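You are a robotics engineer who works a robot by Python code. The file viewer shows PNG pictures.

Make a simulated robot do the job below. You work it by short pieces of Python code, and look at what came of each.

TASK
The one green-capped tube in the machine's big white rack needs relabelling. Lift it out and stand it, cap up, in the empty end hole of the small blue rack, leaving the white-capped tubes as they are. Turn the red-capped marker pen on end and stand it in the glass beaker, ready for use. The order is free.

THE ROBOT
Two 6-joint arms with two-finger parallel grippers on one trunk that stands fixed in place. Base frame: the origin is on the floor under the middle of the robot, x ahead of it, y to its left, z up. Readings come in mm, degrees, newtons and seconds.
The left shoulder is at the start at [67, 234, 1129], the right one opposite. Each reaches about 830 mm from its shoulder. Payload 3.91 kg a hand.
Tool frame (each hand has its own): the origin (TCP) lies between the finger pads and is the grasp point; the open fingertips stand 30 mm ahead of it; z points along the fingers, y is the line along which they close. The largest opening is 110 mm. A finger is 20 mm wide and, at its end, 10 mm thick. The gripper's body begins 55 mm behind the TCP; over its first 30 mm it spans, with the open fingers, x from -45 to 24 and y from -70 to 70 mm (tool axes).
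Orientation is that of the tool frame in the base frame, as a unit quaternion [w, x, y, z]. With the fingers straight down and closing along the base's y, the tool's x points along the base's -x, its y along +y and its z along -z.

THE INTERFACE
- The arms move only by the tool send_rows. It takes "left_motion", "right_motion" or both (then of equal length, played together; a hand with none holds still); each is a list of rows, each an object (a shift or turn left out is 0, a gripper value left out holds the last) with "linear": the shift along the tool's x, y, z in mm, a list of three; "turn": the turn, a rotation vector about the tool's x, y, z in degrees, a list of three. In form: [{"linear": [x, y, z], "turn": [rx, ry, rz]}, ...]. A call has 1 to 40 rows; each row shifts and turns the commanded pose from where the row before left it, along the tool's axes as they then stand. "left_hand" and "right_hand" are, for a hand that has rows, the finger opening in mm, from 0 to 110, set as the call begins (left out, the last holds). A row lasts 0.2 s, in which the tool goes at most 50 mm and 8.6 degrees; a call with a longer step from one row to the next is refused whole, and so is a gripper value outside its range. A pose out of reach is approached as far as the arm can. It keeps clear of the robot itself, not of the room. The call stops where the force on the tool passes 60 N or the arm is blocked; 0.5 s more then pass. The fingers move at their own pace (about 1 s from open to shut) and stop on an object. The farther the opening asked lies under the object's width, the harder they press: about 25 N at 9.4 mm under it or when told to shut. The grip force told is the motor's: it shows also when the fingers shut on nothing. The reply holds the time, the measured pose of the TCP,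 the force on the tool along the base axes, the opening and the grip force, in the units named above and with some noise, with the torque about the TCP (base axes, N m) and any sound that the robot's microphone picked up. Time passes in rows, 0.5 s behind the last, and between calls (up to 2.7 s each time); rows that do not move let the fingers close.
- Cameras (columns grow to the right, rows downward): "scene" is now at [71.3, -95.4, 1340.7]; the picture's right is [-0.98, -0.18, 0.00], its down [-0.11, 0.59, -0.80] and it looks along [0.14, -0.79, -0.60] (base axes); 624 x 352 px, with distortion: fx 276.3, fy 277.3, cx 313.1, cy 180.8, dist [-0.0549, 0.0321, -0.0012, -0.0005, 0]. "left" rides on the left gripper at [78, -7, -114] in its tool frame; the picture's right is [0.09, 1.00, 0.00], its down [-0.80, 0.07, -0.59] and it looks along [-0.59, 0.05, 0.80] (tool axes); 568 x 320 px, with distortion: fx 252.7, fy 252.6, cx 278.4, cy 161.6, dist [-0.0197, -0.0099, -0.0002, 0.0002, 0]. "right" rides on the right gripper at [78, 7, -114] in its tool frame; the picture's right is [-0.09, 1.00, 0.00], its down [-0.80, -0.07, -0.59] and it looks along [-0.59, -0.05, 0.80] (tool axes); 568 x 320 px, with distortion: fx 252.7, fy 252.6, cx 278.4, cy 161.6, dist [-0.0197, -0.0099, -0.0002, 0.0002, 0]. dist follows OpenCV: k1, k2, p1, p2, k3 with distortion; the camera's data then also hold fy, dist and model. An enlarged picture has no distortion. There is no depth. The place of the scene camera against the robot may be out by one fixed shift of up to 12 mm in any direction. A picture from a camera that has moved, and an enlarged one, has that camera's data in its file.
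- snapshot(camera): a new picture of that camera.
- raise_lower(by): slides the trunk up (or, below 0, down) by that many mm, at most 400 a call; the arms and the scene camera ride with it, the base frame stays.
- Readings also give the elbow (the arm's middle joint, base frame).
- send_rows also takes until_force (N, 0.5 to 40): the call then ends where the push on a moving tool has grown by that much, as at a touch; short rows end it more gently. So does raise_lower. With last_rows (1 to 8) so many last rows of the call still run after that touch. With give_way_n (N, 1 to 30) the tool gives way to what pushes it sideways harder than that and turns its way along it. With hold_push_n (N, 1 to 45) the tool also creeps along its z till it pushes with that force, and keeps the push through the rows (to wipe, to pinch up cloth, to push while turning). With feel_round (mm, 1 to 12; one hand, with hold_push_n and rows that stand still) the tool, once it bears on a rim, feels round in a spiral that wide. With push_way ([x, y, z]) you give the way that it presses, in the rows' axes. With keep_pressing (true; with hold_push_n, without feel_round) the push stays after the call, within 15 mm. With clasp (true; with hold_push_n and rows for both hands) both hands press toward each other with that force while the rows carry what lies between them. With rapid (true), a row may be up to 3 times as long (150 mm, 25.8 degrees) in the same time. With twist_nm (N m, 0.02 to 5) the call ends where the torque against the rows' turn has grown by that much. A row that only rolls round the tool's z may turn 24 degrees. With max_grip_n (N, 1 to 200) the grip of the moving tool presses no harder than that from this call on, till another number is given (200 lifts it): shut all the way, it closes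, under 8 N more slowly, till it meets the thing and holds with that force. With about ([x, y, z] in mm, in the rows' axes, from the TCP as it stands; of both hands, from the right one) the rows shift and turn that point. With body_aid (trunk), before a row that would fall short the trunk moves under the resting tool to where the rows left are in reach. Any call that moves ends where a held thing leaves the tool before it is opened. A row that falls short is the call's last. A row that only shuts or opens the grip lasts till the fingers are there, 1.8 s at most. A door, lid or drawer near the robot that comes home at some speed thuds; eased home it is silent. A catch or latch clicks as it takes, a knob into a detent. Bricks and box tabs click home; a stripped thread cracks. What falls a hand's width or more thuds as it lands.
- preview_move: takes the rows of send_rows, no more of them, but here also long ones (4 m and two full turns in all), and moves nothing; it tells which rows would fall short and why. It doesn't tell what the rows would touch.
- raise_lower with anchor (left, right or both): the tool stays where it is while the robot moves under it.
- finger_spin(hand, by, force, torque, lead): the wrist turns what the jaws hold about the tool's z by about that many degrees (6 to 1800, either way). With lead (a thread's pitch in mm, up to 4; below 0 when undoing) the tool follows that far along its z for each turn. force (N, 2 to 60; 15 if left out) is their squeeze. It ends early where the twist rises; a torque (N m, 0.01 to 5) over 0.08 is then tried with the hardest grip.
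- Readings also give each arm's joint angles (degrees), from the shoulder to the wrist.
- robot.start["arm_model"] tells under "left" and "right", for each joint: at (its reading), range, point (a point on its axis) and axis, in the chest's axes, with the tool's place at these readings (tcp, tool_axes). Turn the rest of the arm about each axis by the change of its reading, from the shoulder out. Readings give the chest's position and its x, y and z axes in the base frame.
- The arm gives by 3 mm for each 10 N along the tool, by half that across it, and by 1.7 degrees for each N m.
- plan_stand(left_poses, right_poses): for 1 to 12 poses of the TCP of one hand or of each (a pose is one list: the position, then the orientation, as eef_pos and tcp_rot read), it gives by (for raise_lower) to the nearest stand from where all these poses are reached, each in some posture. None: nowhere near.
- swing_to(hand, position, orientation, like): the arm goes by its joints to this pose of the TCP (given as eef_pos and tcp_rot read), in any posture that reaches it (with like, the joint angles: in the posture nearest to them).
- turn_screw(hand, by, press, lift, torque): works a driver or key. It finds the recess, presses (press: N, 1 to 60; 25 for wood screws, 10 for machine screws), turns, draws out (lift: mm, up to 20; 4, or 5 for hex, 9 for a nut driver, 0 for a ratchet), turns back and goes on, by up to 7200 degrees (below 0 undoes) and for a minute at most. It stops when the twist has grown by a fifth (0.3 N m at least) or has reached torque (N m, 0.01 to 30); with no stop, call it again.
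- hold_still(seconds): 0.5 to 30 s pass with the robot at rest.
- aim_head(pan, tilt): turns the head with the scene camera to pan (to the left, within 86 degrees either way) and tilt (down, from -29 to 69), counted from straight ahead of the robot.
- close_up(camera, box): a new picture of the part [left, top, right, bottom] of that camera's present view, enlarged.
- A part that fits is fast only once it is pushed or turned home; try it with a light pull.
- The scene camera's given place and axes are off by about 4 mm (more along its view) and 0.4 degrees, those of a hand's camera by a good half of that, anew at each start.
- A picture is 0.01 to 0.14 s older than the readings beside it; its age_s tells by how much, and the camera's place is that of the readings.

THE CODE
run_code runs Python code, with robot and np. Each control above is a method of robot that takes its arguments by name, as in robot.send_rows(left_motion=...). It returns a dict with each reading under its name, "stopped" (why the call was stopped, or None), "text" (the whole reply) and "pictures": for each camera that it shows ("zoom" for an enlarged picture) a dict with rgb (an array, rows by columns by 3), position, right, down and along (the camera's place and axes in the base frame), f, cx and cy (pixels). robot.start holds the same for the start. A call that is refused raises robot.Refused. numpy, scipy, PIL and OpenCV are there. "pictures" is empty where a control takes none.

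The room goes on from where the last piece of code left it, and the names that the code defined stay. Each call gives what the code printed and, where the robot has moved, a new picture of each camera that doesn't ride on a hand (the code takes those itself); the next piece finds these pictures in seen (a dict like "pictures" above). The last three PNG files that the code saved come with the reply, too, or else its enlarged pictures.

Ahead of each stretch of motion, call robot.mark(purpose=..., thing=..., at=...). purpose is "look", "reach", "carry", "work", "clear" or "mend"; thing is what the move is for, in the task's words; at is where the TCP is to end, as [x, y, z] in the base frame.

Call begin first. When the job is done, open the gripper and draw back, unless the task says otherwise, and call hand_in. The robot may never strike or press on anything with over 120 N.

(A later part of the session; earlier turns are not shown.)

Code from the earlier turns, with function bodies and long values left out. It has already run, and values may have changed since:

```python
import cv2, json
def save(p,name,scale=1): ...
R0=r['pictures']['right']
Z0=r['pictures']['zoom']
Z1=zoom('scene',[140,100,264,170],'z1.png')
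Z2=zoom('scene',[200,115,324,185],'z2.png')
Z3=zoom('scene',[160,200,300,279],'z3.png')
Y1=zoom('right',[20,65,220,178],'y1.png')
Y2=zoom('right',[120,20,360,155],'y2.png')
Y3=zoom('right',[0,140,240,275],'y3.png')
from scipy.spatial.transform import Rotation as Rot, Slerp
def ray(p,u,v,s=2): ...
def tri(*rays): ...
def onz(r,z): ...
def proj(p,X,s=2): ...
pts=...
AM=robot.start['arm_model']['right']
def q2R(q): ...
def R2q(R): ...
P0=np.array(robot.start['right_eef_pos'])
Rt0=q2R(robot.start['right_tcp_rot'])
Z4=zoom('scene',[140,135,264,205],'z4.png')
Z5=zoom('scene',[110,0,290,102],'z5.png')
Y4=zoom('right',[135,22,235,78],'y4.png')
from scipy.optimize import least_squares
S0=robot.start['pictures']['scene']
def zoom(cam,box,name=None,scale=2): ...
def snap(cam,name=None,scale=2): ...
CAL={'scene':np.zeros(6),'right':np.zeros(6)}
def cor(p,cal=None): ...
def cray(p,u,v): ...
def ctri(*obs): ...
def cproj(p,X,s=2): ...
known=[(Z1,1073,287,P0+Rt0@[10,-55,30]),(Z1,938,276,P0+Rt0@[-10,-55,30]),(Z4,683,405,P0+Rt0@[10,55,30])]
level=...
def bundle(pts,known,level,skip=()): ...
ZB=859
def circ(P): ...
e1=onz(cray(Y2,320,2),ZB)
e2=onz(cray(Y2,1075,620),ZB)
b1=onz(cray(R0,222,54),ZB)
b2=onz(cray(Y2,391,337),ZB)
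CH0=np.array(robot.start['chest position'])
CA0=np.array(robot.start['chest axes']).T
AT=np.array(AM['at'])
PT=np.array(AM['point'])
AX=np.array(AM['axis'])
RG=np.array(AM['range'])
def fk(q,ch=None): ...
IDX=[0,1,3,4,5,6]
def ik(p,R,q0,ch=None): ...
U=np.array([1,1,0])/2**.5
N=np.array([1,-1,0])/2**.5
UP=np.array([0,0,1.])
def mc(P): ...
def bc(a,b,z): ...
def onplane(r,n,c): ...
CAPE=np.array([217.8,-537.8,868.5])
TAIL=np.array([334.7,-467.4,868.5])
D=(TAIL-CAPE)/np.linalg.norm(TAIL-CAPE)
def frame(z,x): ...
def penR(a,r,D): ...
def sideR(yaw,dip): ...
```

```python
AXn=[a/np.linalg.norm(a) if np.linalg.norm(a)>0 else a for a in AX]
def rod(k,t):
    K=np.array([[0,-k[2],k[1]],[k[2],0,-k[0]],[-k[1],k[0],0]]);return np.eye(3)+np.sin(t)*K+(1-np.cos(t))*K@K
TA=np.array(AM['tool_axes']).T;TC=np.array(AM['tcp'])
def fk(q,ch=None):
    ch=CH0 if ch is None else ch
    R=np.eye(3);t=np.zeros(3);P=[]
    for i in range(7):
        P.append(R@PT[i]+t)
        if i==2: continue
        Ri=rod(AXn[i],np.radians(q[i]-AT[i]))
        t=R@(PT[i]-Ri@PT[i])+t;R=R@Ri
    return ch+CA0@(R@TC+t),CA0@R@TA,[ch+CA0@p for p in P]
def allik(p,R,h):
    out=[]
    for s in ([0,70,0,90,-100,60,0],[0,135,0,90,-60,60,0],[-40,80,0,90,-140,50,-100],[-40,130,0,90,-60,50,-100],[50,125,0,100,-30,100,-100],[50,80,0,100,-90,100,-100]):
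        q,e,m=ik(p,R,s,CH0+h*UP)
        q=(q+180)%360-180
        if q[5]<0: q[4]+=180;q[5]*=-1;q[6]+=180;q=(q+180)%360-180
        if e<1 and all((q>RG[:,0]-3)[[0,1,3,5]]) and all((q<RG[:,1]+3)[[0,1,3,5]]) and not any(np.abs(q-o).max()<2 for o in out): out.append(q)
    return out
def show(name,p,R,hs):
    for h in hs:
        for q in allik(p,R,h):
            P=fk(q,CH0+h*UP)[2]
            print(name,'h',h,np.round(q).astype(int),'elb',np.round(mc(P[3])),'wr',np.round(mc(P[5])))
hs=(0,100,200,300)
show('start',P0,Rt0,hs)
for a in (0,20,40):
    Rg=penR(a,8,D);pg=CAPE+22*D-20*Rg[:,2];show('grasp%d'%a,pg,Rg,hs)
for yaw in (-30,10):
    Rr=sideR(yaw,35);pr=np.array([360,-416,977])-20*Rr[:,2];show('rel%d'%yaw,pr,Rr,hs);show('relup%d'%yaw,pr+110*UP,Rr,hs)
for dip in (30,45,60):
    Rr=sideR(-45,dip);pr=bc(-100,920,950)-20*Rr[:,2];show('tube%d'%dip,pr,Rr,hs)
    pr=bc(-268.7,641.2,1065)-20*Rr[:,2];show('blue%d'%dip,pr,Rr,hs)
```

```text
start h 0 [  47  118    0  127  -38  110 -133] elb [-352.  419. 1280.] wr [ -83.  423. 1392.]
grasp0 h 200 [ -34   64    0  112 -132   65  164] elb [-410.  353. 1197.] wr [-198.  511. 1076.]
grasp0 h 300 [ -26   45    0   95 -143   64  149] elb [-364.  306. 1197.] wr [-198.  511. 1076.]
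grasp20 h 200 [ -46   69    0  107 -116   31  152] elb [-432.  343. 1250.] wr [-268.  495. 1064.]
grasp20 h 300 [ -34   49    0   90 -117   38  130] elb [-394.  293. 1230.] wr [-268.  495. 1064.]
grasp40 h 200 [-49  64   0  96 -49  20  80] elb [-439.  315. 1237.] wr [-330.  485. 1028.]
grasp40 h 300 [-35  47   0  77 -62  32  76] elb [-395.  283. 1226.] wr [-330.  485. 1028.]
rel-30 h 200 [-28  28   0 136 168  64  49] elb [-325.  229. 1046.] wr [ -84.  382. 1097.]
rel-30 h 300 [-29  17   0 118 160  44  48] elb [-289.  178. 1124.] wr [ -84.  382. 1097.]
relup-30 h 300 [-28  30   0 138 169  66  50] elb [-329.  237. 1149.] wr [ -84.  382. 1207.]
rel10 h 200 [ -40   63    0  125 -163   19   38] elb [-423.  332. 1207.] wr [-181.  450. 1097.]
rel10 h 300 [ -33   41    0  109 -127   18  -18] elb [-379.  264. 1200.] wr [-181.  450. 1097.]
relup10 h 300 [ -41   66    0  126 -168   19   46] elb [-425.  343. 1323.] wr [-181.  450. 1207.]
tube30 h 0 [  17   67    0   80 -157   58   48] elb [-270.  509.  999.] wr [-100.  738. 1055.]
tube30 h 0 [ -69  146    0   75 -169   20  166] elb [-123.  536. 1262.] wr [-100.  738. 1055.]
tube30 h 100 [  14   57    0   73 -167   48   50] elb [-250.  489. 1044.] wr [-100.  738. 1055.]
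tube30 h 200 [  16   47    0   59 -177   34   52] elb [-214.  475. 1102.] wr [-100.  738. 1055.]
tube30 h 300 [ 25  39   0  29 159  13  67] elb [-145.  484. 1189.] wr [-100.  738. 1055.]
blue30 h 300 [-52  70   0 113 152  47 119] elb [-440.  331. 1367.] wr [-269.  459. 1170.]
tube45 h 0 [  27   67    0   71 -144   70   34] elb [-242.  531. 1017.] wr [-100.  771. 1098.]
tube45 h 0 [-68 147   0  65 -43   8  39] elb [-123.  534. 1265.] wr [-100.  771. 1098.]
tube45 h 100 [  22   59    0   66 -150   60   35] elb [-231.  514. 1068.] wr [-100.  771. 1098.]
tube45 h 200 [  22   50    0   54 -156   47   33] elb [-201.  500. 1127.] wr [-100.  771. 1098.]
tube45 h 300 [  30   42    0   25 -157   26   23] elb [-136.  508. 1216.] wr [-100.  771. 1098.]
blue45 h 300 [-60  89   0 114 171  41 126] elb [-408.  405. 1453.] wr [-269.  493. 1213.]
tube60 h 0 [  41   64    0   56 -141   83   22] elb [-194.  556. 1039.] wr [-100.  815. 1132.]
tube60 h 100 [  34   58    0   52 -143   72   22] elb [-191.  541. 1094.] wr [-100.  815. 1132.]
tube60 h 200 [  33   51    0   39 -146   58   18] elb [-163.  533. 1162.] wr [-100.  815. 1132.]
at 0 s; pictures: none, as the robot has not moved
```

```python
robot.mark(purpose='look',thing='the machine and the room above its rack',at=P0.tolist())
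r=robot.aim_head(pan=-50,tilt=0);print(r['text'])
S1=snap('scene','s1.png')
```

```text
time: 1.4
left_eef_pos: [469.4, 641.2, 1191.9]
left_tcp_rot: [-0.001, 0.0, 1.0, 0.0]
left_ft_force: [0.7, 0.1, 0.6]
left_torque: [0.02, -0.04, 0.02]
left_grip_width: 110.0
left_gripper_force: 0.1
left_joint angles: [-46.9, 144.9, 0.0, 34.0, -20.1, 96.6, 141.3]
left_elbow: [248.6, 457.8, 1330.2]
right_eef_pos: [240.2, -358.6, 1201.8]
right_tcp_rot: [0.0, -0.001, 1.0, -0.001]
right_ft_force: [-0.2, 0.7, -1.1]
right_torque: [0.0, 0.03, 0.02]
right_grip_width: 110.1
right_gripper_force: 0.0
right_joint angles: [49.5, 115.1, 0.0, 127.2, -38.1, 111.7, -130.6]
right_elbow: [54.4, -553.5, 1270.4]
trunk travel left (down, up): [-618.0, 322.0]
chest position: [4.0, 1.6, 1122.6]
chest axes: [[1.0, 0.0, -0.0026], [0.0, 1.0, -0.0003], [0.0026, 0.0003, 1.0]]
head pan, tilt: [-49.9, 0.0]
at 1 s; pictures: scene, s1.png
```

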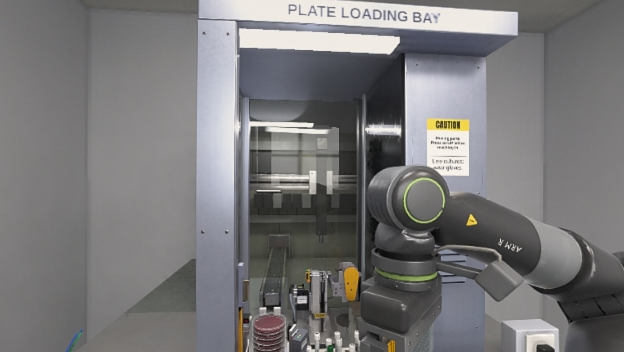

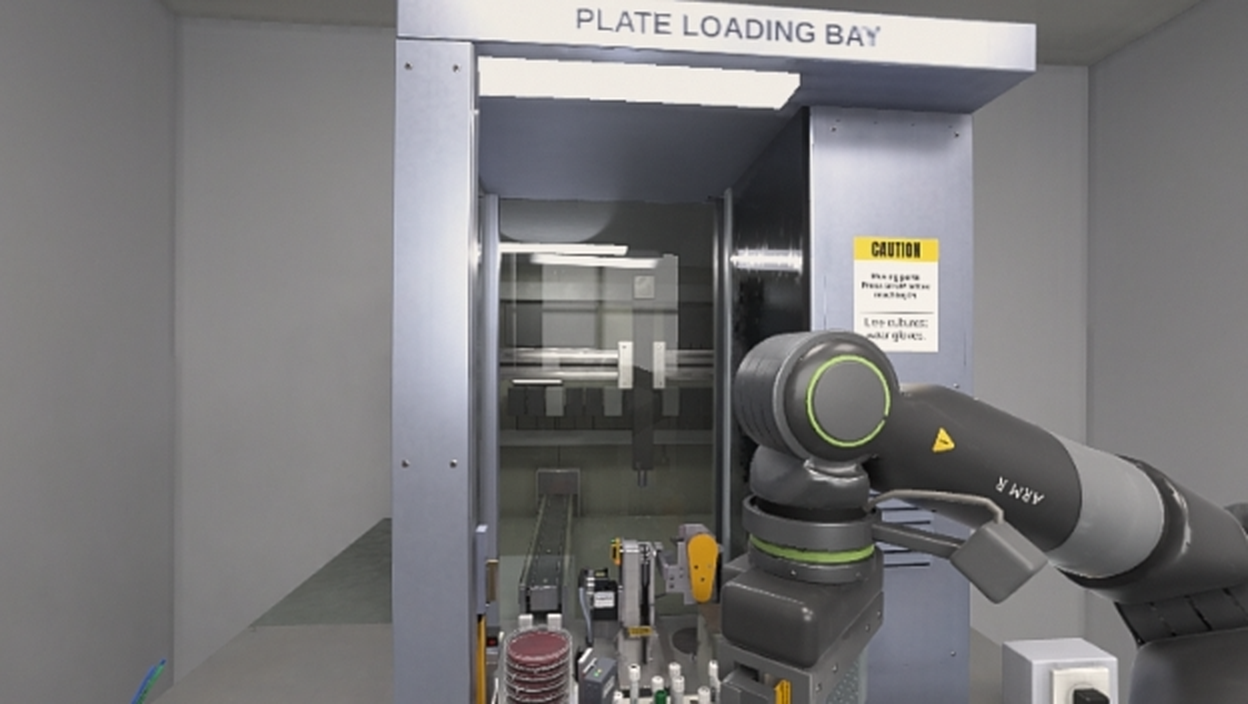

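```python
print({k:v for k,v in S1.items() if k!='rgb'})
Z6=zoom('scene',[395,112,505,180],'z6.png')
Z7=zoom('scene',[275,290,385,352],'z7.png')
Y5=zoom('right',[0,0,190,107],'y5.png')
Z8=zoom('scene',[230,250,410,352])
```

```text
{'position': array([ 120.2,  -78.6, 1407.7]), 'right': array([-0.8, -0.6,  0. ]), 'down': array([-0.,  0., -1.]), 'along': array([ 0.6, -0.8, -0. ]), 'f': 276.3, 'cx': 313.1, 'cy': 180.8, 'fy': 277.3, 'dist': array([-0.1,  0. , -0. , -0. ,  0. ]), 'model': 'radial', 'age_s': 0.052, 'cam': 'scene'}
at 1 s; pictures: z6.png, z7.png, y5.png
```

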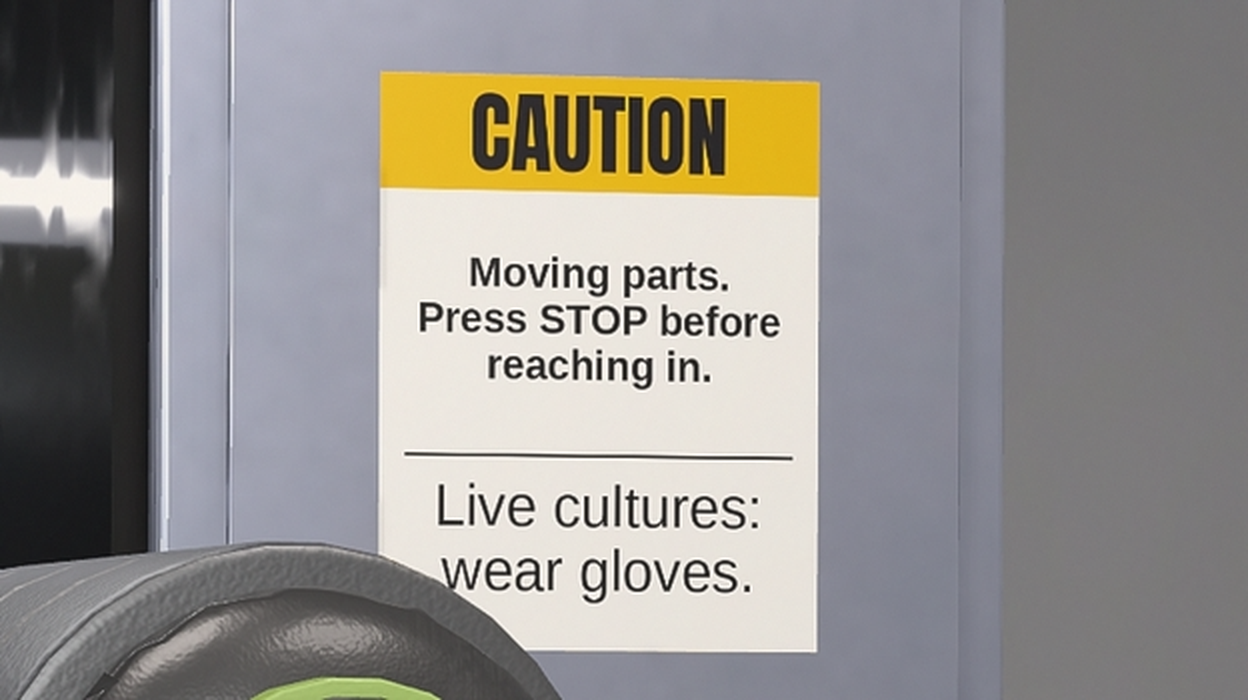

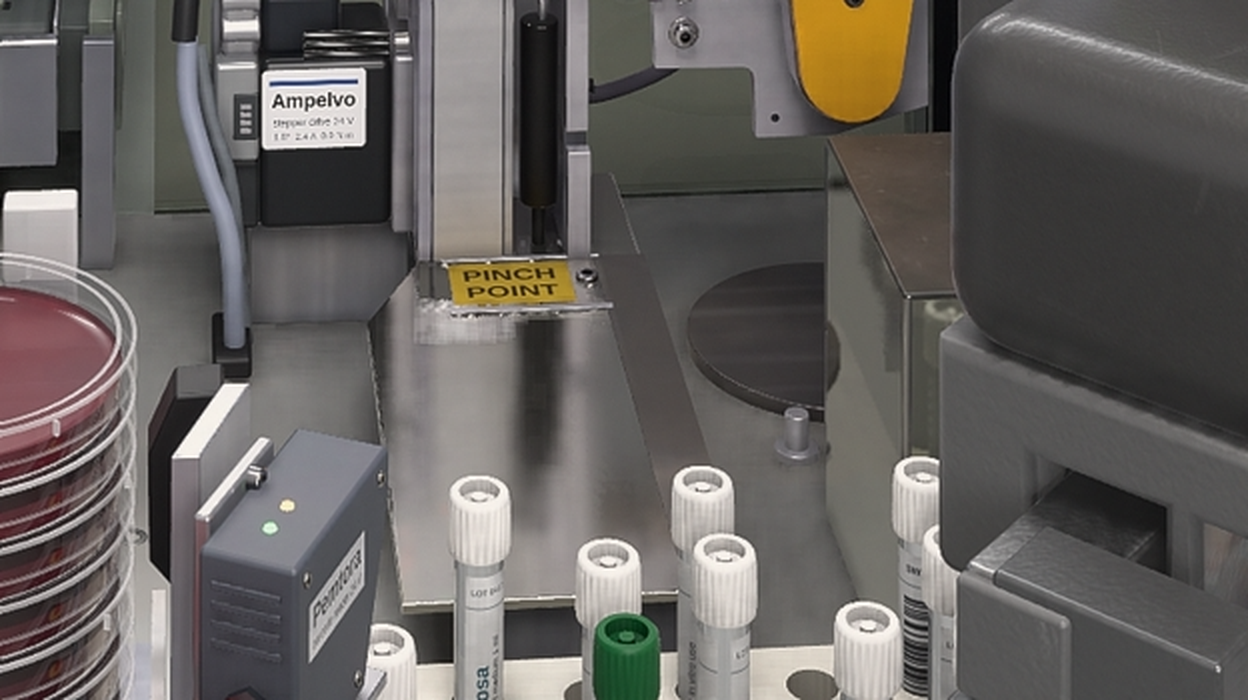

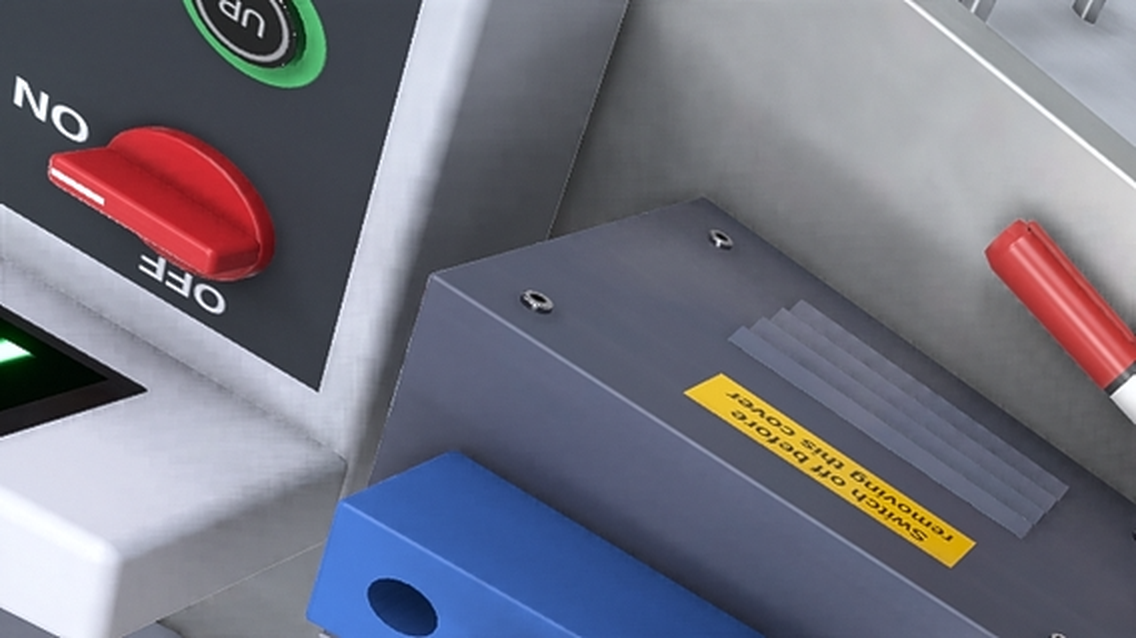

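```python
for nm,uv in dict(green=(627,630),w1=(608,553),w2=(724,549),w3=(702,480),w4=(479,489),w5=(866,616),w6=(385,637),w7=(918,470)).items():
    print(nm,mc(onz(cray(Z7,*uv),955)),mc(onz(cray(Z7,*uv),975)))
print('w4',[ (mc(a),b) for a,b in [ctri((Z7,479,489),(Z1,222,413))]],'w5',[ (mc(a),b) for a,b in [ctri((Z7,866,616),(Z1,605,416))]])
print('pillar top',mc(onplane(cray(S1,810,108),N,815)),mc(onplane(cray(S1,972,114),N,815)))
print('canopy front',mc(onz(cray(S1,1035,70),1720)),mc(onz(cray(S1,398,37),1720)),mc(onz(cray(S1,474,42),1720)))
for dip in (40,50,60,70):
    Rr=sideR(-45,dip);pr=bc(-95,850,965)-20*Rr[:,2];show('tube%d'%dip,pr,Rr,(260,310))
    for yaw in (-65,-45,-25):
        Rr=sideR(yaw,dip)
        for dz in (0,45):
            pr=bc(-268.7,641.2,1063+dz)-20*Rr[:,2];show('  blue%d yaw %d dz %d'%(dip,yaw,dz),pr,Rr,(315,))
```

```text
green [-75.6 875.8 955. ] [-70.7 843.2 975. ]
w1 [-75.6 908.8 955. ] [-70.6 874.7 975. ]
w2 [-105.9  908.2  955. ] [-99.6 874.1 975. ]
w3 [-105.7  940.5  955. ] [-99.5 904.9 975. ]
w4 [-45.2 940.9 955. ] [-41.6 905.3 975. ]
w5 [-136.1  876.8  955. ] [-128.5  844.1  975. ]
w6 [-15.6 877.7 955. ] [-13.3 845.  975. ]
w7 [-165.2  940.7  955. ] [-156.3  905.1  975. ]
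w4 [(array([-42.1, 903.6, 976.5]), [0.9, 0.9])] w5 [(array([-129.1,  843.4,  976. ]), [1.0, 1.0])]
pillar top [-256.4  815.  1732.3] [-480.5  815.  1736.2]
canopy front [-448.5  678.3 1720. ] [ 213.5  681.3 1720. ] [ 141.5  684.3 1720. ]
tube40 h 260 [   7   46    0   71 -171   45   50] elb [-242.  442. 1144.] wr [ -95.  689. 1100.]
tube40 h 310 [   9   41    0   61 -175   37   50] elb [-217.  437. 1177.] wr [ -95.  689. 1100.]
  blue40 yaw -65 dz 0 h 315 [ -41   67    0  115 -180   65  107] elb [-423.  350. 1343.] wr [-214.  490. 1198.]
  blue40 yaw -65 dz 45 h 315 [ -49   85    0  120 -175   66  123] elb [-412.  401. 1437.] wr [-214.  490. 1243.]
  blue40 yaw -45 dz 0 h 315 [-52  75   0 112 168  42 114] elb [-433.  356. 1403.] wr [-269.  480. 1198.]
  blue40 yaw -25 dz 0 h 315 [-59  80   0 104 135  23 137] elb [-432.  365. 1437.] wr [-324.  490. 1198.]
tube50 h 260 [  11   48    0   68 -157   53   41] elb [-234.  462. 1159.] wr [ -95.  715. 1126.]
tube50 h 310 [  13   44    0   59 -161   46   39] elb [-211.  456. 1191.] wr [ -95.  715. 1126.]
  blue50 yaw -65 dz 0 h 315 [ -43   78    0  114 -163   59  108] elb [-418.  385. 1396.] wr [-223.  514. 1224.]
  blue50 yaw -45 dz 0 h 315 [ -55   86    0  111 -177   37  113] elb [-414.  397. 1451.] wr [-269.  506. 1224.]
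  blue50 yaw -25 dz 0 h 315 [-64  91   0 105 148  19 136] elb [-405.  408. 1479.] wr [-315.  514. 1224.]
tube60 h 260 [  17   50    0   62 -148   61   32] elb [-218.  483. 1173.] wr [ -95.  745. 1147.]
tube60 h 310 [  18   45    0   52 -150   54   29] elb [-195.  479. 1208.] wr [ -95.  745. 1147.]
  blue60 yaw -65 dz 0 h 315 [ -46   87    0  110 -146   49  106] elb [-402.  415. 1444.] wr [-233.  542. 1245.]
  blue60 yaw -45 dz 0 h 315 [ -59   97    0  108 -161   28  111] elb [-382.  435. 1493.] wr [-269.  536. 1245.]
tube70 h 260 [  24   50    0   52 -142   69   24] elb [-192.  505. 1190.] wr [ -95.  778. 1162.]
tube70 h 310 [  26   46    0   41 -144   61   20] elb [-167.  504. 1229.] wr [ -95.  778. 1162.]
  blue70 yaw -65 dz 0 h 315 [ -48   94    0  105 -125   41   94] elb [-386.  434. 1473.] wr [-244.  574. 1260.]
  blue70 yaw -45 dz 0 h 315 [ -67  110    0  103 -143   15  106] elb [-330.  477. 1529.] wr [-269.  569. 1260.]
  blue70 yaw -45 dz 0 h 315 [ -62  104    0  103 -132   19   90] elb [-353.  460. 1516.] wr [-269.  569. 1260.]
at 1 s; pictures: none, as the robot has not moved
```

```python
robot.mark(purpose='reach',thing='green-capped tube',at=(P0+310*UP).tolist())
r=robot.aim_head(pan=-60,tilt=50)
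r=robot.raise_lower(by=310);print(r['text']);ST=r
S2=snap('scene','s2.png')
G=bc(-70.6,842,976)
def zoomat(cam,P,w,name=None,base=None):
    base=base or snap(cam)
    u,v=cproj(base,P,1)[0];H,W=base['rgb'].shape[:2];h=w*H/W
    l=min(max(u-w/2,0),W-w);t=min(max(v-h/2,0),H-h)
    return zoom(cam,[l,t,l+w,t+h],name)
Z9=zoomat('scene',bc(-80,820,960),104,'z9.png',S2)
Z10=zoomat('scene',bc(-290,660,1013),150,'z10.png',S2)
```

```text
time: 7.3
left_eef_pos: [470.5, 642.0, 1501.7]
left_tcp_rot: [-0.001, 0.0, 1.0, 0.0]
left_ft_force: [0.9, 0.3, -1.4]
left_torque: [-0.01, 0.0, -0.02]
left_grip_width: 110.0
left_gripper_force: 0.0
left_joint angles: [-47.3, 144.9, 0.0, 33.5, -19.9, 96.9, 141.1]
left_elbow: [249.7, 458.5, 1637.3]
right_eef_pos: [241.2, -359.5, 1509.8]
right_tcp_rot: [0.0, -0.001, 1.0, -0.002]
right_ft_force: [1.2, 0.1, -0.9]
right_torque: [-0.01, -0.02, 0.01]
right_grip_width: 110.1
right_gripper_force: 0.0
right_joint angles: [49.4, 115.5, 0.0, 127.3, -38.0, 111.4, -130.8]
right_elbow: [57.0, -550.4, 1582.6]
trunk travel left (down, up): [-928.0, 12.0]
chest position: [3.9, 0.9, 1432.4]
chest axes: [[1.0, 0.0, -0.0027], [0.0, 1.0, -0.0005], [0.0027, 0.0005, 1.0]]
head pan, tilt: [-60.0, 50.1]
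at 7 s; pictures: scene, s2.png, z9.png, z10.png
```

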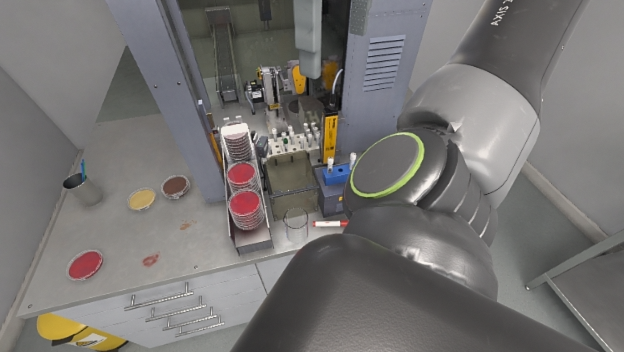

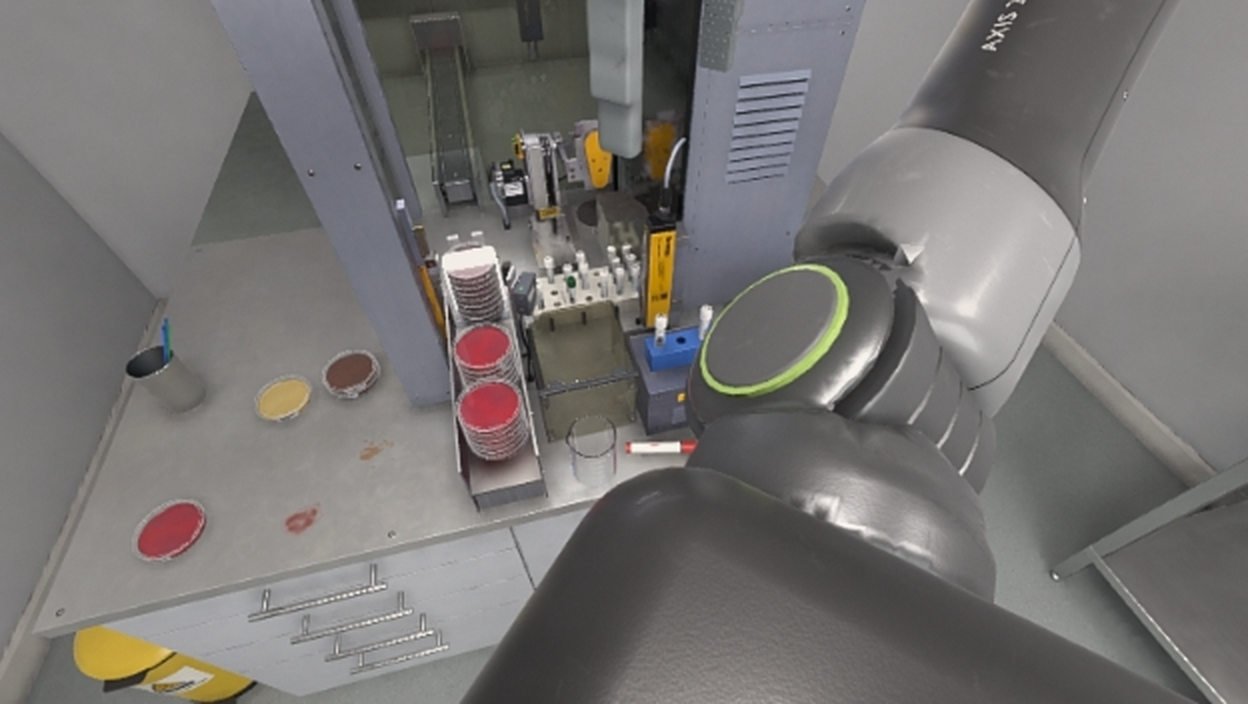

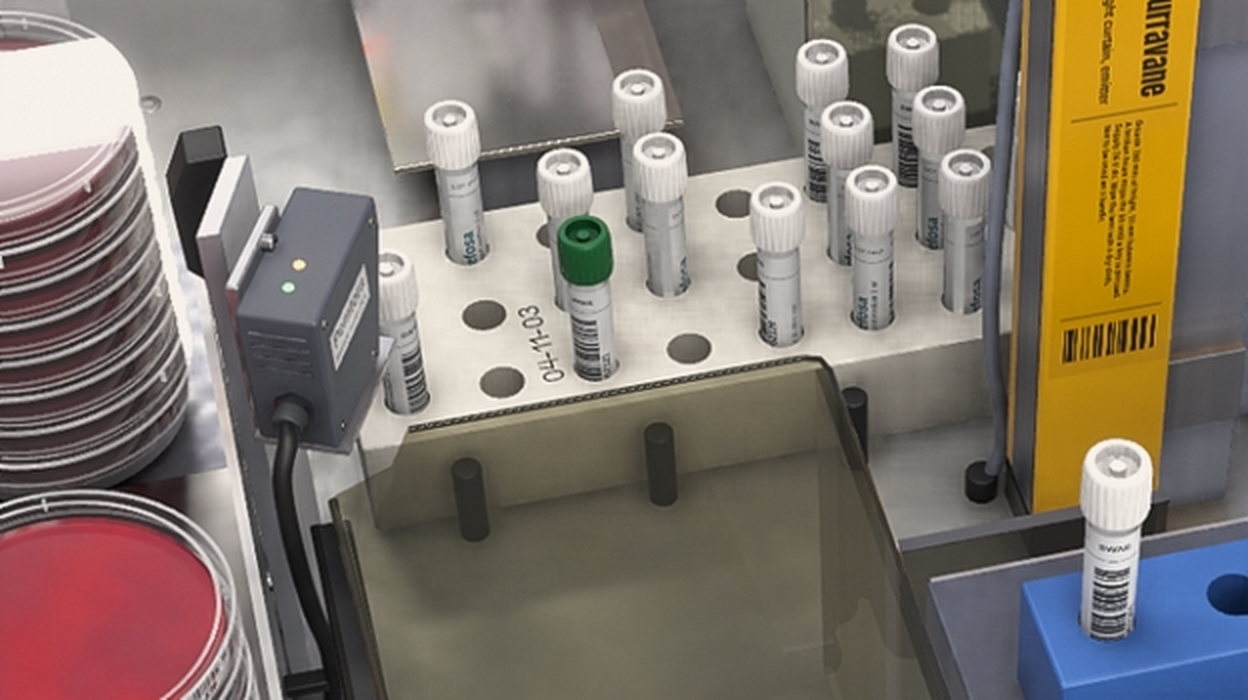

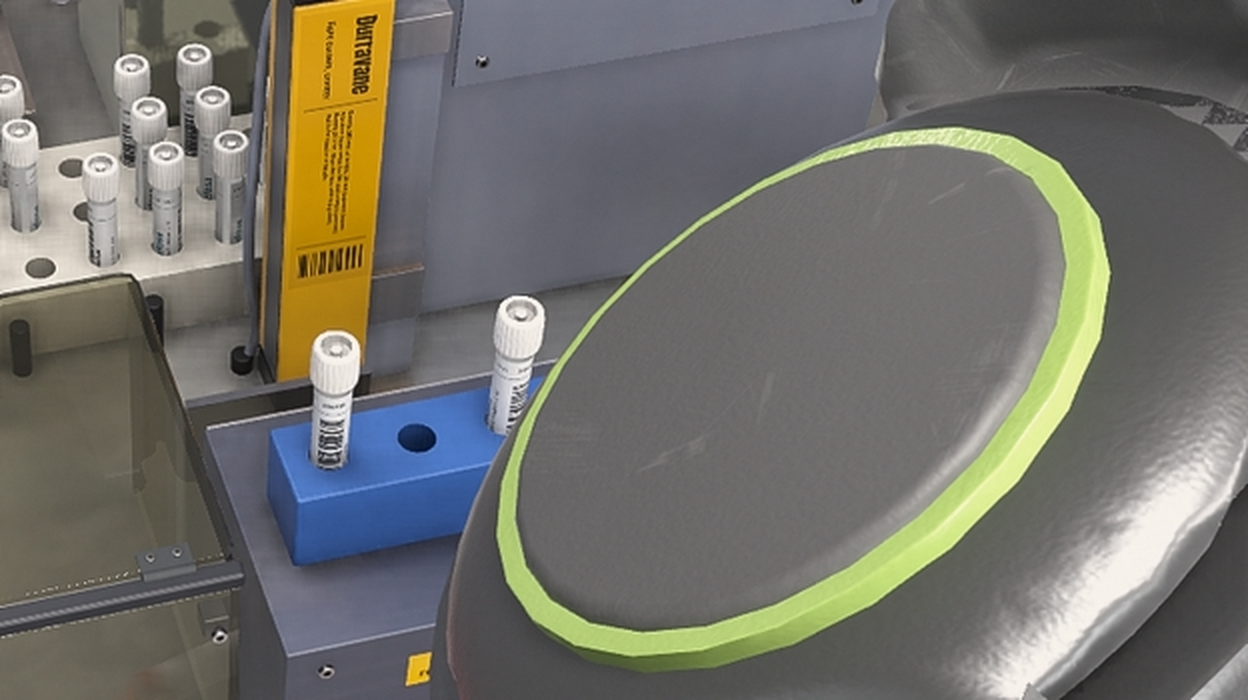

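```python
R1=snap('right','r1.png')
Y6=zoomat('right',bc(-230,640,1013),130,'y6.png',R1)
Y7=zoomat('right',bc(-130,560,880),130,'y7.png',R1)
S2b=snap('scene')
dd=np.abs(cv2.GaussianBlur(S2b['rgb'].astype(np.float32),(5,5),0)-cv2.GaussianBlur(S2['rgb'].astype(np.float32),(5,5),0)).mean(2)
print('max change in machine bay',dd[0:160,190:345].max())
```

```text
max change in machine bay 1.203125
at 7 s; pictures: r1.png, y6.png, y7.png
```

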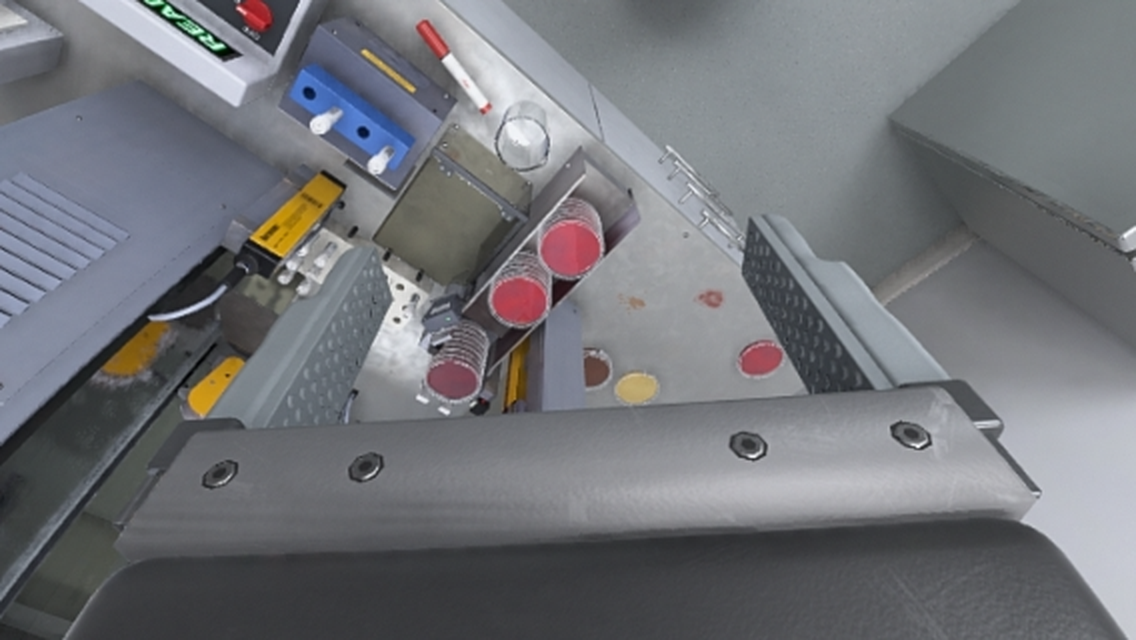

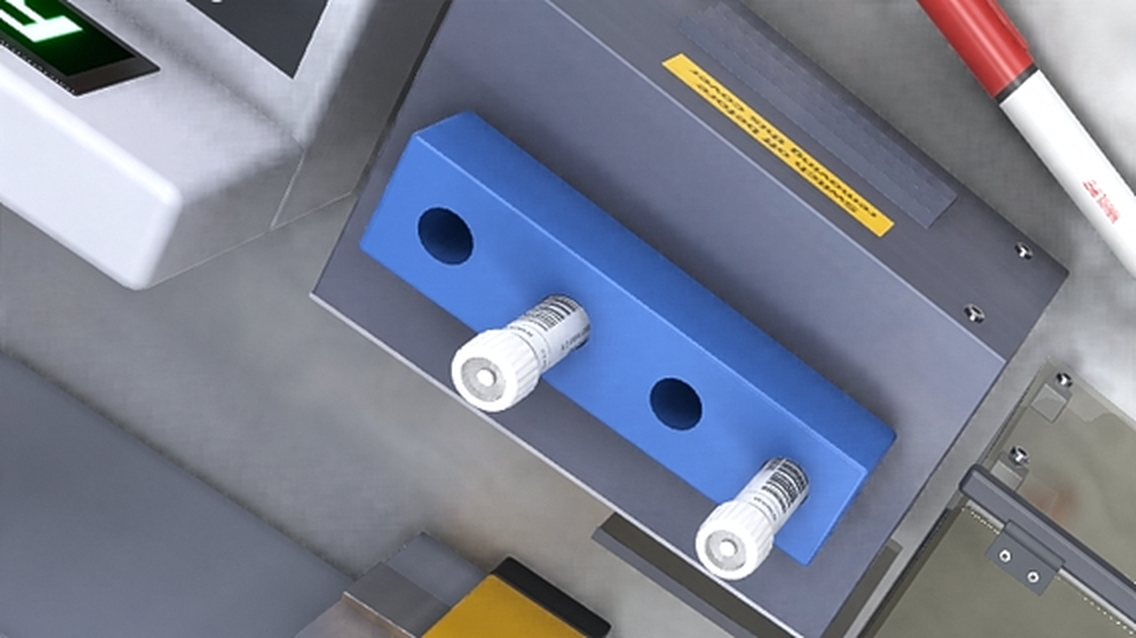

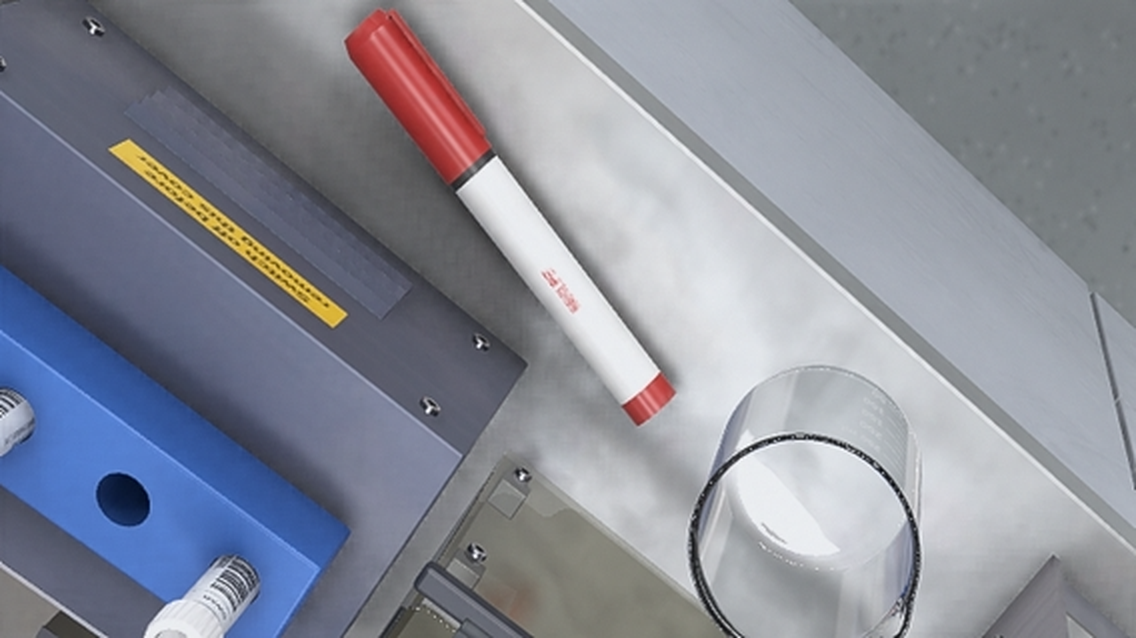

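```python
Y8=zoomat('right',bc(-40,780,1000),150,'y8.png',R1)
CAL['shift']=np.zeros(3)
def cor(p,cal=None):
    cal=cal or CAL;c=cal[p['cam']]
    M=np.stack([p['right'],p['down'],p['along']],1)
    q=dict(p); q['position']=np.array(p['position'])+M@c[:3]+(cal['shift'] if p['cam']=='scene' else 0)
    M2=M@Rot.from_rotvec(np.radians(c[3:])).as_matrix()
    q['right'],q['down'],q['along']=M2.T
    return q
def bundle(pts,known,level,skip=()):
    names=[k for k in pts if k not in skip]
    X0=np.concatenate([CAL['scene'],CAL['right'],CAL['shift']]+[ctri(*pts[k])[0] for k in names])
    cams={id(o[0]):o[0] for k in names for o in pts[k]};cams.update({id(o[0]):o[0] for o in known})
    def res(x):
        cal={'scene':x[:6],'right':x[6:12],'shift':x[12:15]};X=dict(zip(names,x[15:].reshape(-1,3)))
        C={i:cor(p,cal) for i,p in cams.items()}
        r=[x[:3]/3,x[3:6]/0.3,x[6:9]/1.5,x[9:12]/0.2,x[12:15]/6]
        for k in names:
            for p,u,v in pts[k]: r.append((proj(C[id(p)],X[k])[0]-[u,v])/2.0)
        for p,u,v,P in known: r.append((proj(C[id(p)],P)[0]-[u,v])/9)
        for L in level:
            zz=np.array([X[k][2] for k in L]); r.append((zz-zz.mean())/0.3)
        return np.concatenate(r)
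    s=least_squares(res,X0,loss='soft_l1',max_nfev=25)
    CAL['scene']=s.x[:6];CAL['right']=s.x[6:12];CAL['shift']=s.x[12:15]
    print('cal',np.round(s.x[:15],2).tolist(),'cost',s.cost)
def add(k,*o): pts[k]=tuple(pts.get(k,()))+tuple(o)
add('endhole',(Y6,445,236));add('hole2',(Y6,676,404),(Z10,417,437));add('cap1',(Y6,727,548),(Z9,1117,464));add('cap3',(Y6,486,377),(Z10,521,312))
add('blue_front_end',(Y6,414,134));add('blue_back_end',(Y6,360,246));add('blue_front_l',(Y6,865,474),(Z10,299,502));add('blue_front_l_bot',(Y6,896,434),(Z10,295,566));add('blue_front_end_bot',(Y6,469,110))
add('box_bot',(Y7,526,364));add('box_screw',(Y7,481,342));add('guard_screw',(Y7,522,474))
add('green',(Z7,627,628),(Z9,584,232));add('w1',(Z7,608,552),(Z9,564,165));add('w2',(Z7,724,548),(Z9,658,149));add('w3',(Z7,702,479),(Z9,638,85))
add('w4',(Z7,479,489),(Z1,222,412),(Z9,450,116));add('w5',(Z7,866,616),(Z1,606,416),(Z9,777,199))
add('w8',(Z1,740,281),(Y3,405,350),(Z9,912,40));add('w9',(Z1,773,320),(Y3,428,314),(Z9,939,101))
add('hingeR1',(Z4,712,445),(Y6,1033,577),(Z10,150,558));add('hingeR2',(Z4,758,430),(Y6,1005,555),(Z10,177,552))
level=[['endhole','hole2','blue_front_end','blue_front_l'],['blue_front_l_bot','blue_front_end_bot'],['cap1','cap3'],['green','w1','w2','w3','w4','w5','w8','w9']]
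bundle(pts,known,level,skip=('pen_end','pen_whiteend','pen_ring','spout'))
for k in pts:
    a,b=ctri(*pts[k]);print(k,a,mc(a),b)
def t(n,*o): a,b=ctri(*o);print(n,mc(a),b);return a
t('lid far R',(Z4,640,126),(Z9,818,358));t('lid far L',(Z4,150,262),(Z9,409,429))
t('reader top back R',(Z7,385,448),(Z9,373,197));t('reader top front R',(Z7,293,572),(Z9,322,326))
t('hole A',(Z4,329,328),(Z9,502,382));t('hole B',(Z4,305,277),(Z9,484,314))
t('curtain top',(Z1,818,8),(Y3,256,440))
for uv in [(555,235),(355,217),(625,450),(683,405),(590,200)]:
    print('finger',uv,Rt0.T@(onplane(cray(Z4,*uv),np.array([1,0,0]),P0[0]-10)-P0))
```

```text
cal [-0.5, 0.03, 1.8, 0.16, -0.16, -0.13, 0.0, -2.88, 1.19, 0.07, 0.17, -0.06, 4.68, 5.14, 1.97] cost 12.78666279468822
endhole [ 263.8 -643.3 1013.9] [-268.3  641.5 1013.9] [0.2, 0.2, 0.1]
hole2 [ 312.2 -594.8 1014. ] [-199.9  641.3 1014. ] [0.2, 0.2, 0.0, 0.3]
cap1 [ 335.6 -569.7 1071.5] [-165.6  640.1 1071.5] [0.3, 0.3, 0.2, 0.4]
cap3 [ 287.4 -617.9 1071.5] [-233.7  640.2 1071.5] [0.1, 0.2, 0.1, 0.3]
blue_front_end [ 239.1 -642.3 1013.2] [-285.1  623.2 1013.2] [0.2, 0.3, 0.2]
blue_back_end [ 264.7 -667.7 1013.5] [-284.9  659.3 1013.5] [0.2, 0.5, 0.3]
blue_front_l [ 335.7 -546.8 1012.4] [-149.3  624.  1012.4] [0.3, 0.5, 0.6, 0.3]
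blue_front_l_bot [ 335.2 -545.9  976.8] [-149.   623.1  976.8] [0.5, 0.4, 0.3, 0.2]
blue_front_end_bot [ 239.4 -642.8  975.9] [-285.2  623.8  975.9] [0.3, 0.3, 0.3]
box_bot [ 318.4 -508.9  861. ] [-134.7  585.   861. ] [0.2, 0.4, 0.3]
box_screw [ 306.3 -517.8  880.6] [-149.5  582.7  880.6] [0.1, 0.1, 0.2]
guard_screw [ 349.4 -514.1  875.2] [-116.4  610.6  875.2] [0.2, 0.3, 0.1]
pen_end [ 334.3 -466.8  869. ] [-93.7 566.4 869. ] [0.4, 0.4]
pen_whiteend [ 327.1 -470.7  869.1] [-101.5  564.2  869.1] [0.1, 0.1]
pen_ring [ 259.1 -512.2  869.2] [-179.   545.4  869.2] [0.4, 0.4]
spout [ 386.3 -387.3  957.5] [ -0.8 547.  957.5] [0.3, 0.3]
s1 [ 215.4 -310.6 1267.4] [ -67.3  371.9 1267.4] [0.1, 0.1]
s2 [ 215.5 -331.5 1267.4] [ -82.   386.7 1267.4] [0.0, 0.0]
s3 [ 216.  -382.8 1267.3] [-117.9  423.5 1267.3] [0.0, 0.0]
s4 [ 216.2 -404.1 1267.3] [-132.9  438.7 1267.3] [0.1, 0.1]
green [ 571.3 -677.4  957.2] [-75.  883.  957.2] [0.1, 0.1]
w1 [ 594.  -699.9  957.6] [-74.9 914.9 957.6] [0.0, 0.0]
w2 [ 573.1 -722.   956.9] [-105.3  915.8  956.9] [0.2, 0.2]
w3 [ 596.3 -745.4  956.6] [-105.4  948.7  956.6] [0.1, 0.1]
w4 [ 639.1 -701.8  957. ] [-44.3 948.2 957. ] [0.2, 0.3, 0.2]
w5 [ 528.4 -720.5  957.1] [-135.8  883.1  957.1] [0.3, 0.2, 0.1]
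w8 [ 531.1 -809.1  957.6] [-196.6  947.7  957.6] [0.0, 0.5, 0.5]
w9 [ 507.8 -785.1  958.2] [-196.1  914.3  958.2] [0.2, 0.4, 0.4]
hingeR1 [ 376.  -509.2  995.2] [-94.2 626.  995.2] [0.1, 0.2, 0.2]
hingeR2 [ 368.8 -516.3  995.3] [-104.3  625.9  995.3] [0.3, 0.1, 0.3]
lid far R [-122.4  772.4  994.5] [0.2, 0.2]
lid far L [ -7.7 775.  993.2] [0.3, 0.3]
reader top back R [ -10.   817.5 1040.3] [0.0, 0.0]
reader top front R [  11.7  768.6 1041.9] [0.9, 0.9]
hole A [-44.  884.7 899.4] [0.3, 0.3]
hole B [-44.1 917.9 899. ] [0.2, 0.2]
curtain top [-197.6  801.1 1091.7] [0.5, 0.5]
finger (555, 235) [ 9.9 67.6  1.3]
finger (355, 217) [  9.8  92.  -15.7]
finger (625, 450) [ 9.9 66.9 27.9]
finger (683, 405) [ 9.9 55.7 30.1]
finger (590, 200) [ 9.9 61.   1.3]
at 7 s; pictures: y8.png
```

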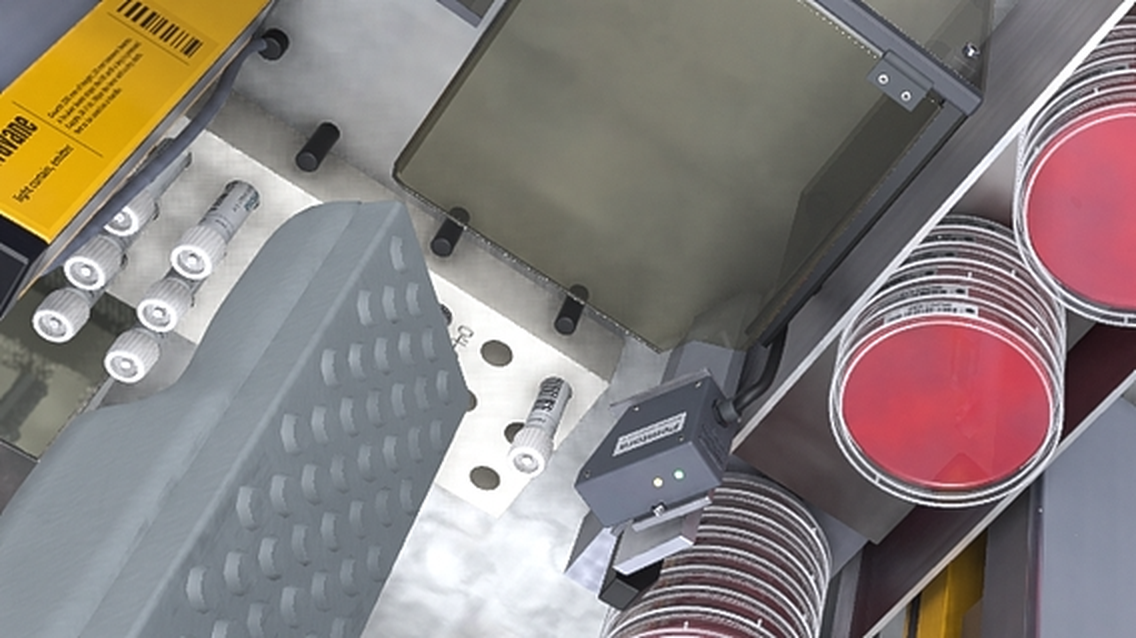

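```python
G=ctri(*pts['green'])[0];HOLE=ctri(*pts['endhole'])[0]
CH=np.array(ST['chest position'])
DIP=55
Rg=sideR(-38,DIP);pg=G-8.5*UP-19*Rg[:,2]
for back in (0,80,160,240): show('back%d'%back,pg-back*Rg[:,2],Rg,(310,))
for yaw in (-45,-52,-58):
    Rb=sideR(yaw,DIP)
    for dz in (0,50,110): show('blue %d %d'%(yaw,dz),HOLE+(49.5+dz)*UP-19*Rb[:,2],Rb,(310,))
q0=np.array(ST['right_joint angles']);pv=pg-200*Rg[:,2];q1=allik(pv,Rg,310)[0]
for s in np.linspace(0,1,11):
    p,R,P=fk(q0+s*(q1-q0),CH);print(round(s,1),'tcp',np.round(mc(p)),'wr',np.round(mc(P[5])),'elb',np.round(mc(P[3])),'cam',np.round(mc(p+R@[78,7,-114])),'off line',round(np.linalg.norm(np.cross(p-pv,(pv-ST['right_eef_pos'])/np.linalg.norm(pv-ST['right_eef_pos'])))))
print('dish stacks',mc(ctri((S2,482,347),(R1,520,301))[0]),mc(ctri((S2,490,405),(R1,571,248))[0]),mc(ctri((S2,470,262),(R1,453,381))[0]))
print('cable top',mc(ctri((S2,682,141),(R1,155,319))[0]),'plug',mc(ctri((S2,667,190),(R1,226,287))[0]))
```

```text
back0 h 310 [  26   42    0   36 -147   39   14] elb [-153.  497. 1215.] wr [ -90.  764. 1120.]
back80 h 310 [  12   49    0   69 -149   56   31] elb [-235.  465. 1213.] wr [ -95.  718. 1185.]
back160 h 310 [   3   58    0   89 -145   65   43] elb [-295.  456. 1250.] wr [-101.  673. 1251.]
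back240 h 310 [  -5   72    0  105 -137   69   57] elb [-343.  459. 1325.] wr [-106.  627. 1316.]
back240 h 310 [ -63  141    0  102 -167   19  154] elb [-158.  528. 1585.] wr [-106.  627. 1316.]
blue -45 0 h 310 [ -60   95    0  110 -172   32  119] elb [-390.  427. 1481.] wr [-268.  522. 1235.]
blue -52 0 h 310 [ -55   91    0  111 -164   39  113] elb [-399.  418. 1464.] wr [-254.  522. 1235.]
blue -58 0 h 310 [ -51   88    0  112 -159   46  111] elb [-404.  412. 1448.] wr [-241.  525. 1235.]
0.0 tcp [ -86.  422. 1511.] wr [ -86.  421. 1701.] elb [-350.  429. 1581.] cam [-136.  361. 1625.] off line 3
0.1 tcp [ -58.  467. 1496.] wr [ -75.  459. 1685.] elb [-339.  454. 1563.] cam [ -93.  388. 1605.] off line 35
0.2 tcp [ -33.  513. 1476.] wr [ -66.  497. 1663.] elb [-328.  475. 1540.] cam [ -48.  426. 1583.] off line 68
0.3 tcp [ -14.  559. 1451.] wr [ -59.  533. 1634.] elb [-320.  492. 1512.] cam [  -7.  473. 1559.] off line 95
0.4 tcp [  -1.  604. 1419.] wr [ -55.  567. 1598.] elb [-314.  504. 1482.] cam [  24.  529. 1533.] off line 113
0.5 tcp [   4.  646. 1382.] wr [ -54.  597. 1556.] elb [-310.  511. 1449.] cam [  41.  588. 1502.] off line 122
0.6 tcp [   1.  684. 1338.] wr [ -56.  621. 1509.] elb [-308.  511. 1414.] cam [  41.  647. 1465.] off line 121
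0.7 tcp [ -11.  716. 1290.] wr [ -62.  640. 1456.] elb [-309.  507. 1379.] cam [  24.  697. 1422.] off line 108
0.8 tcp [ -31.  740. 1238.] wr [ -72.  652. 1401.] elb [-311.  496. 1345.] cam [  -7.  735. 1374.] off line 83
0.9 tcp [ -58.  755. 1183.] wr [ -86.  655. 1343.] elb [-315.  479. 1312.] cam [ -49.  756. 1321.] off line 46
1.0 tcp [ -91.  759. 1128.] wr [-104.  650. 1283.] elb [-321.  457. 1281.] cam [ -98.  758. 1266.] off line 1
dish stacks [ 93.7 721.2 996.4] [  91.8  603.4 1002.4] [  94.1  895.5 1024.9]
cable top [-257.3  856.4 1212.7] plug [-225.7  825.2 1154.2]
at 7 s; pictures: none, as the robot has not moved
```

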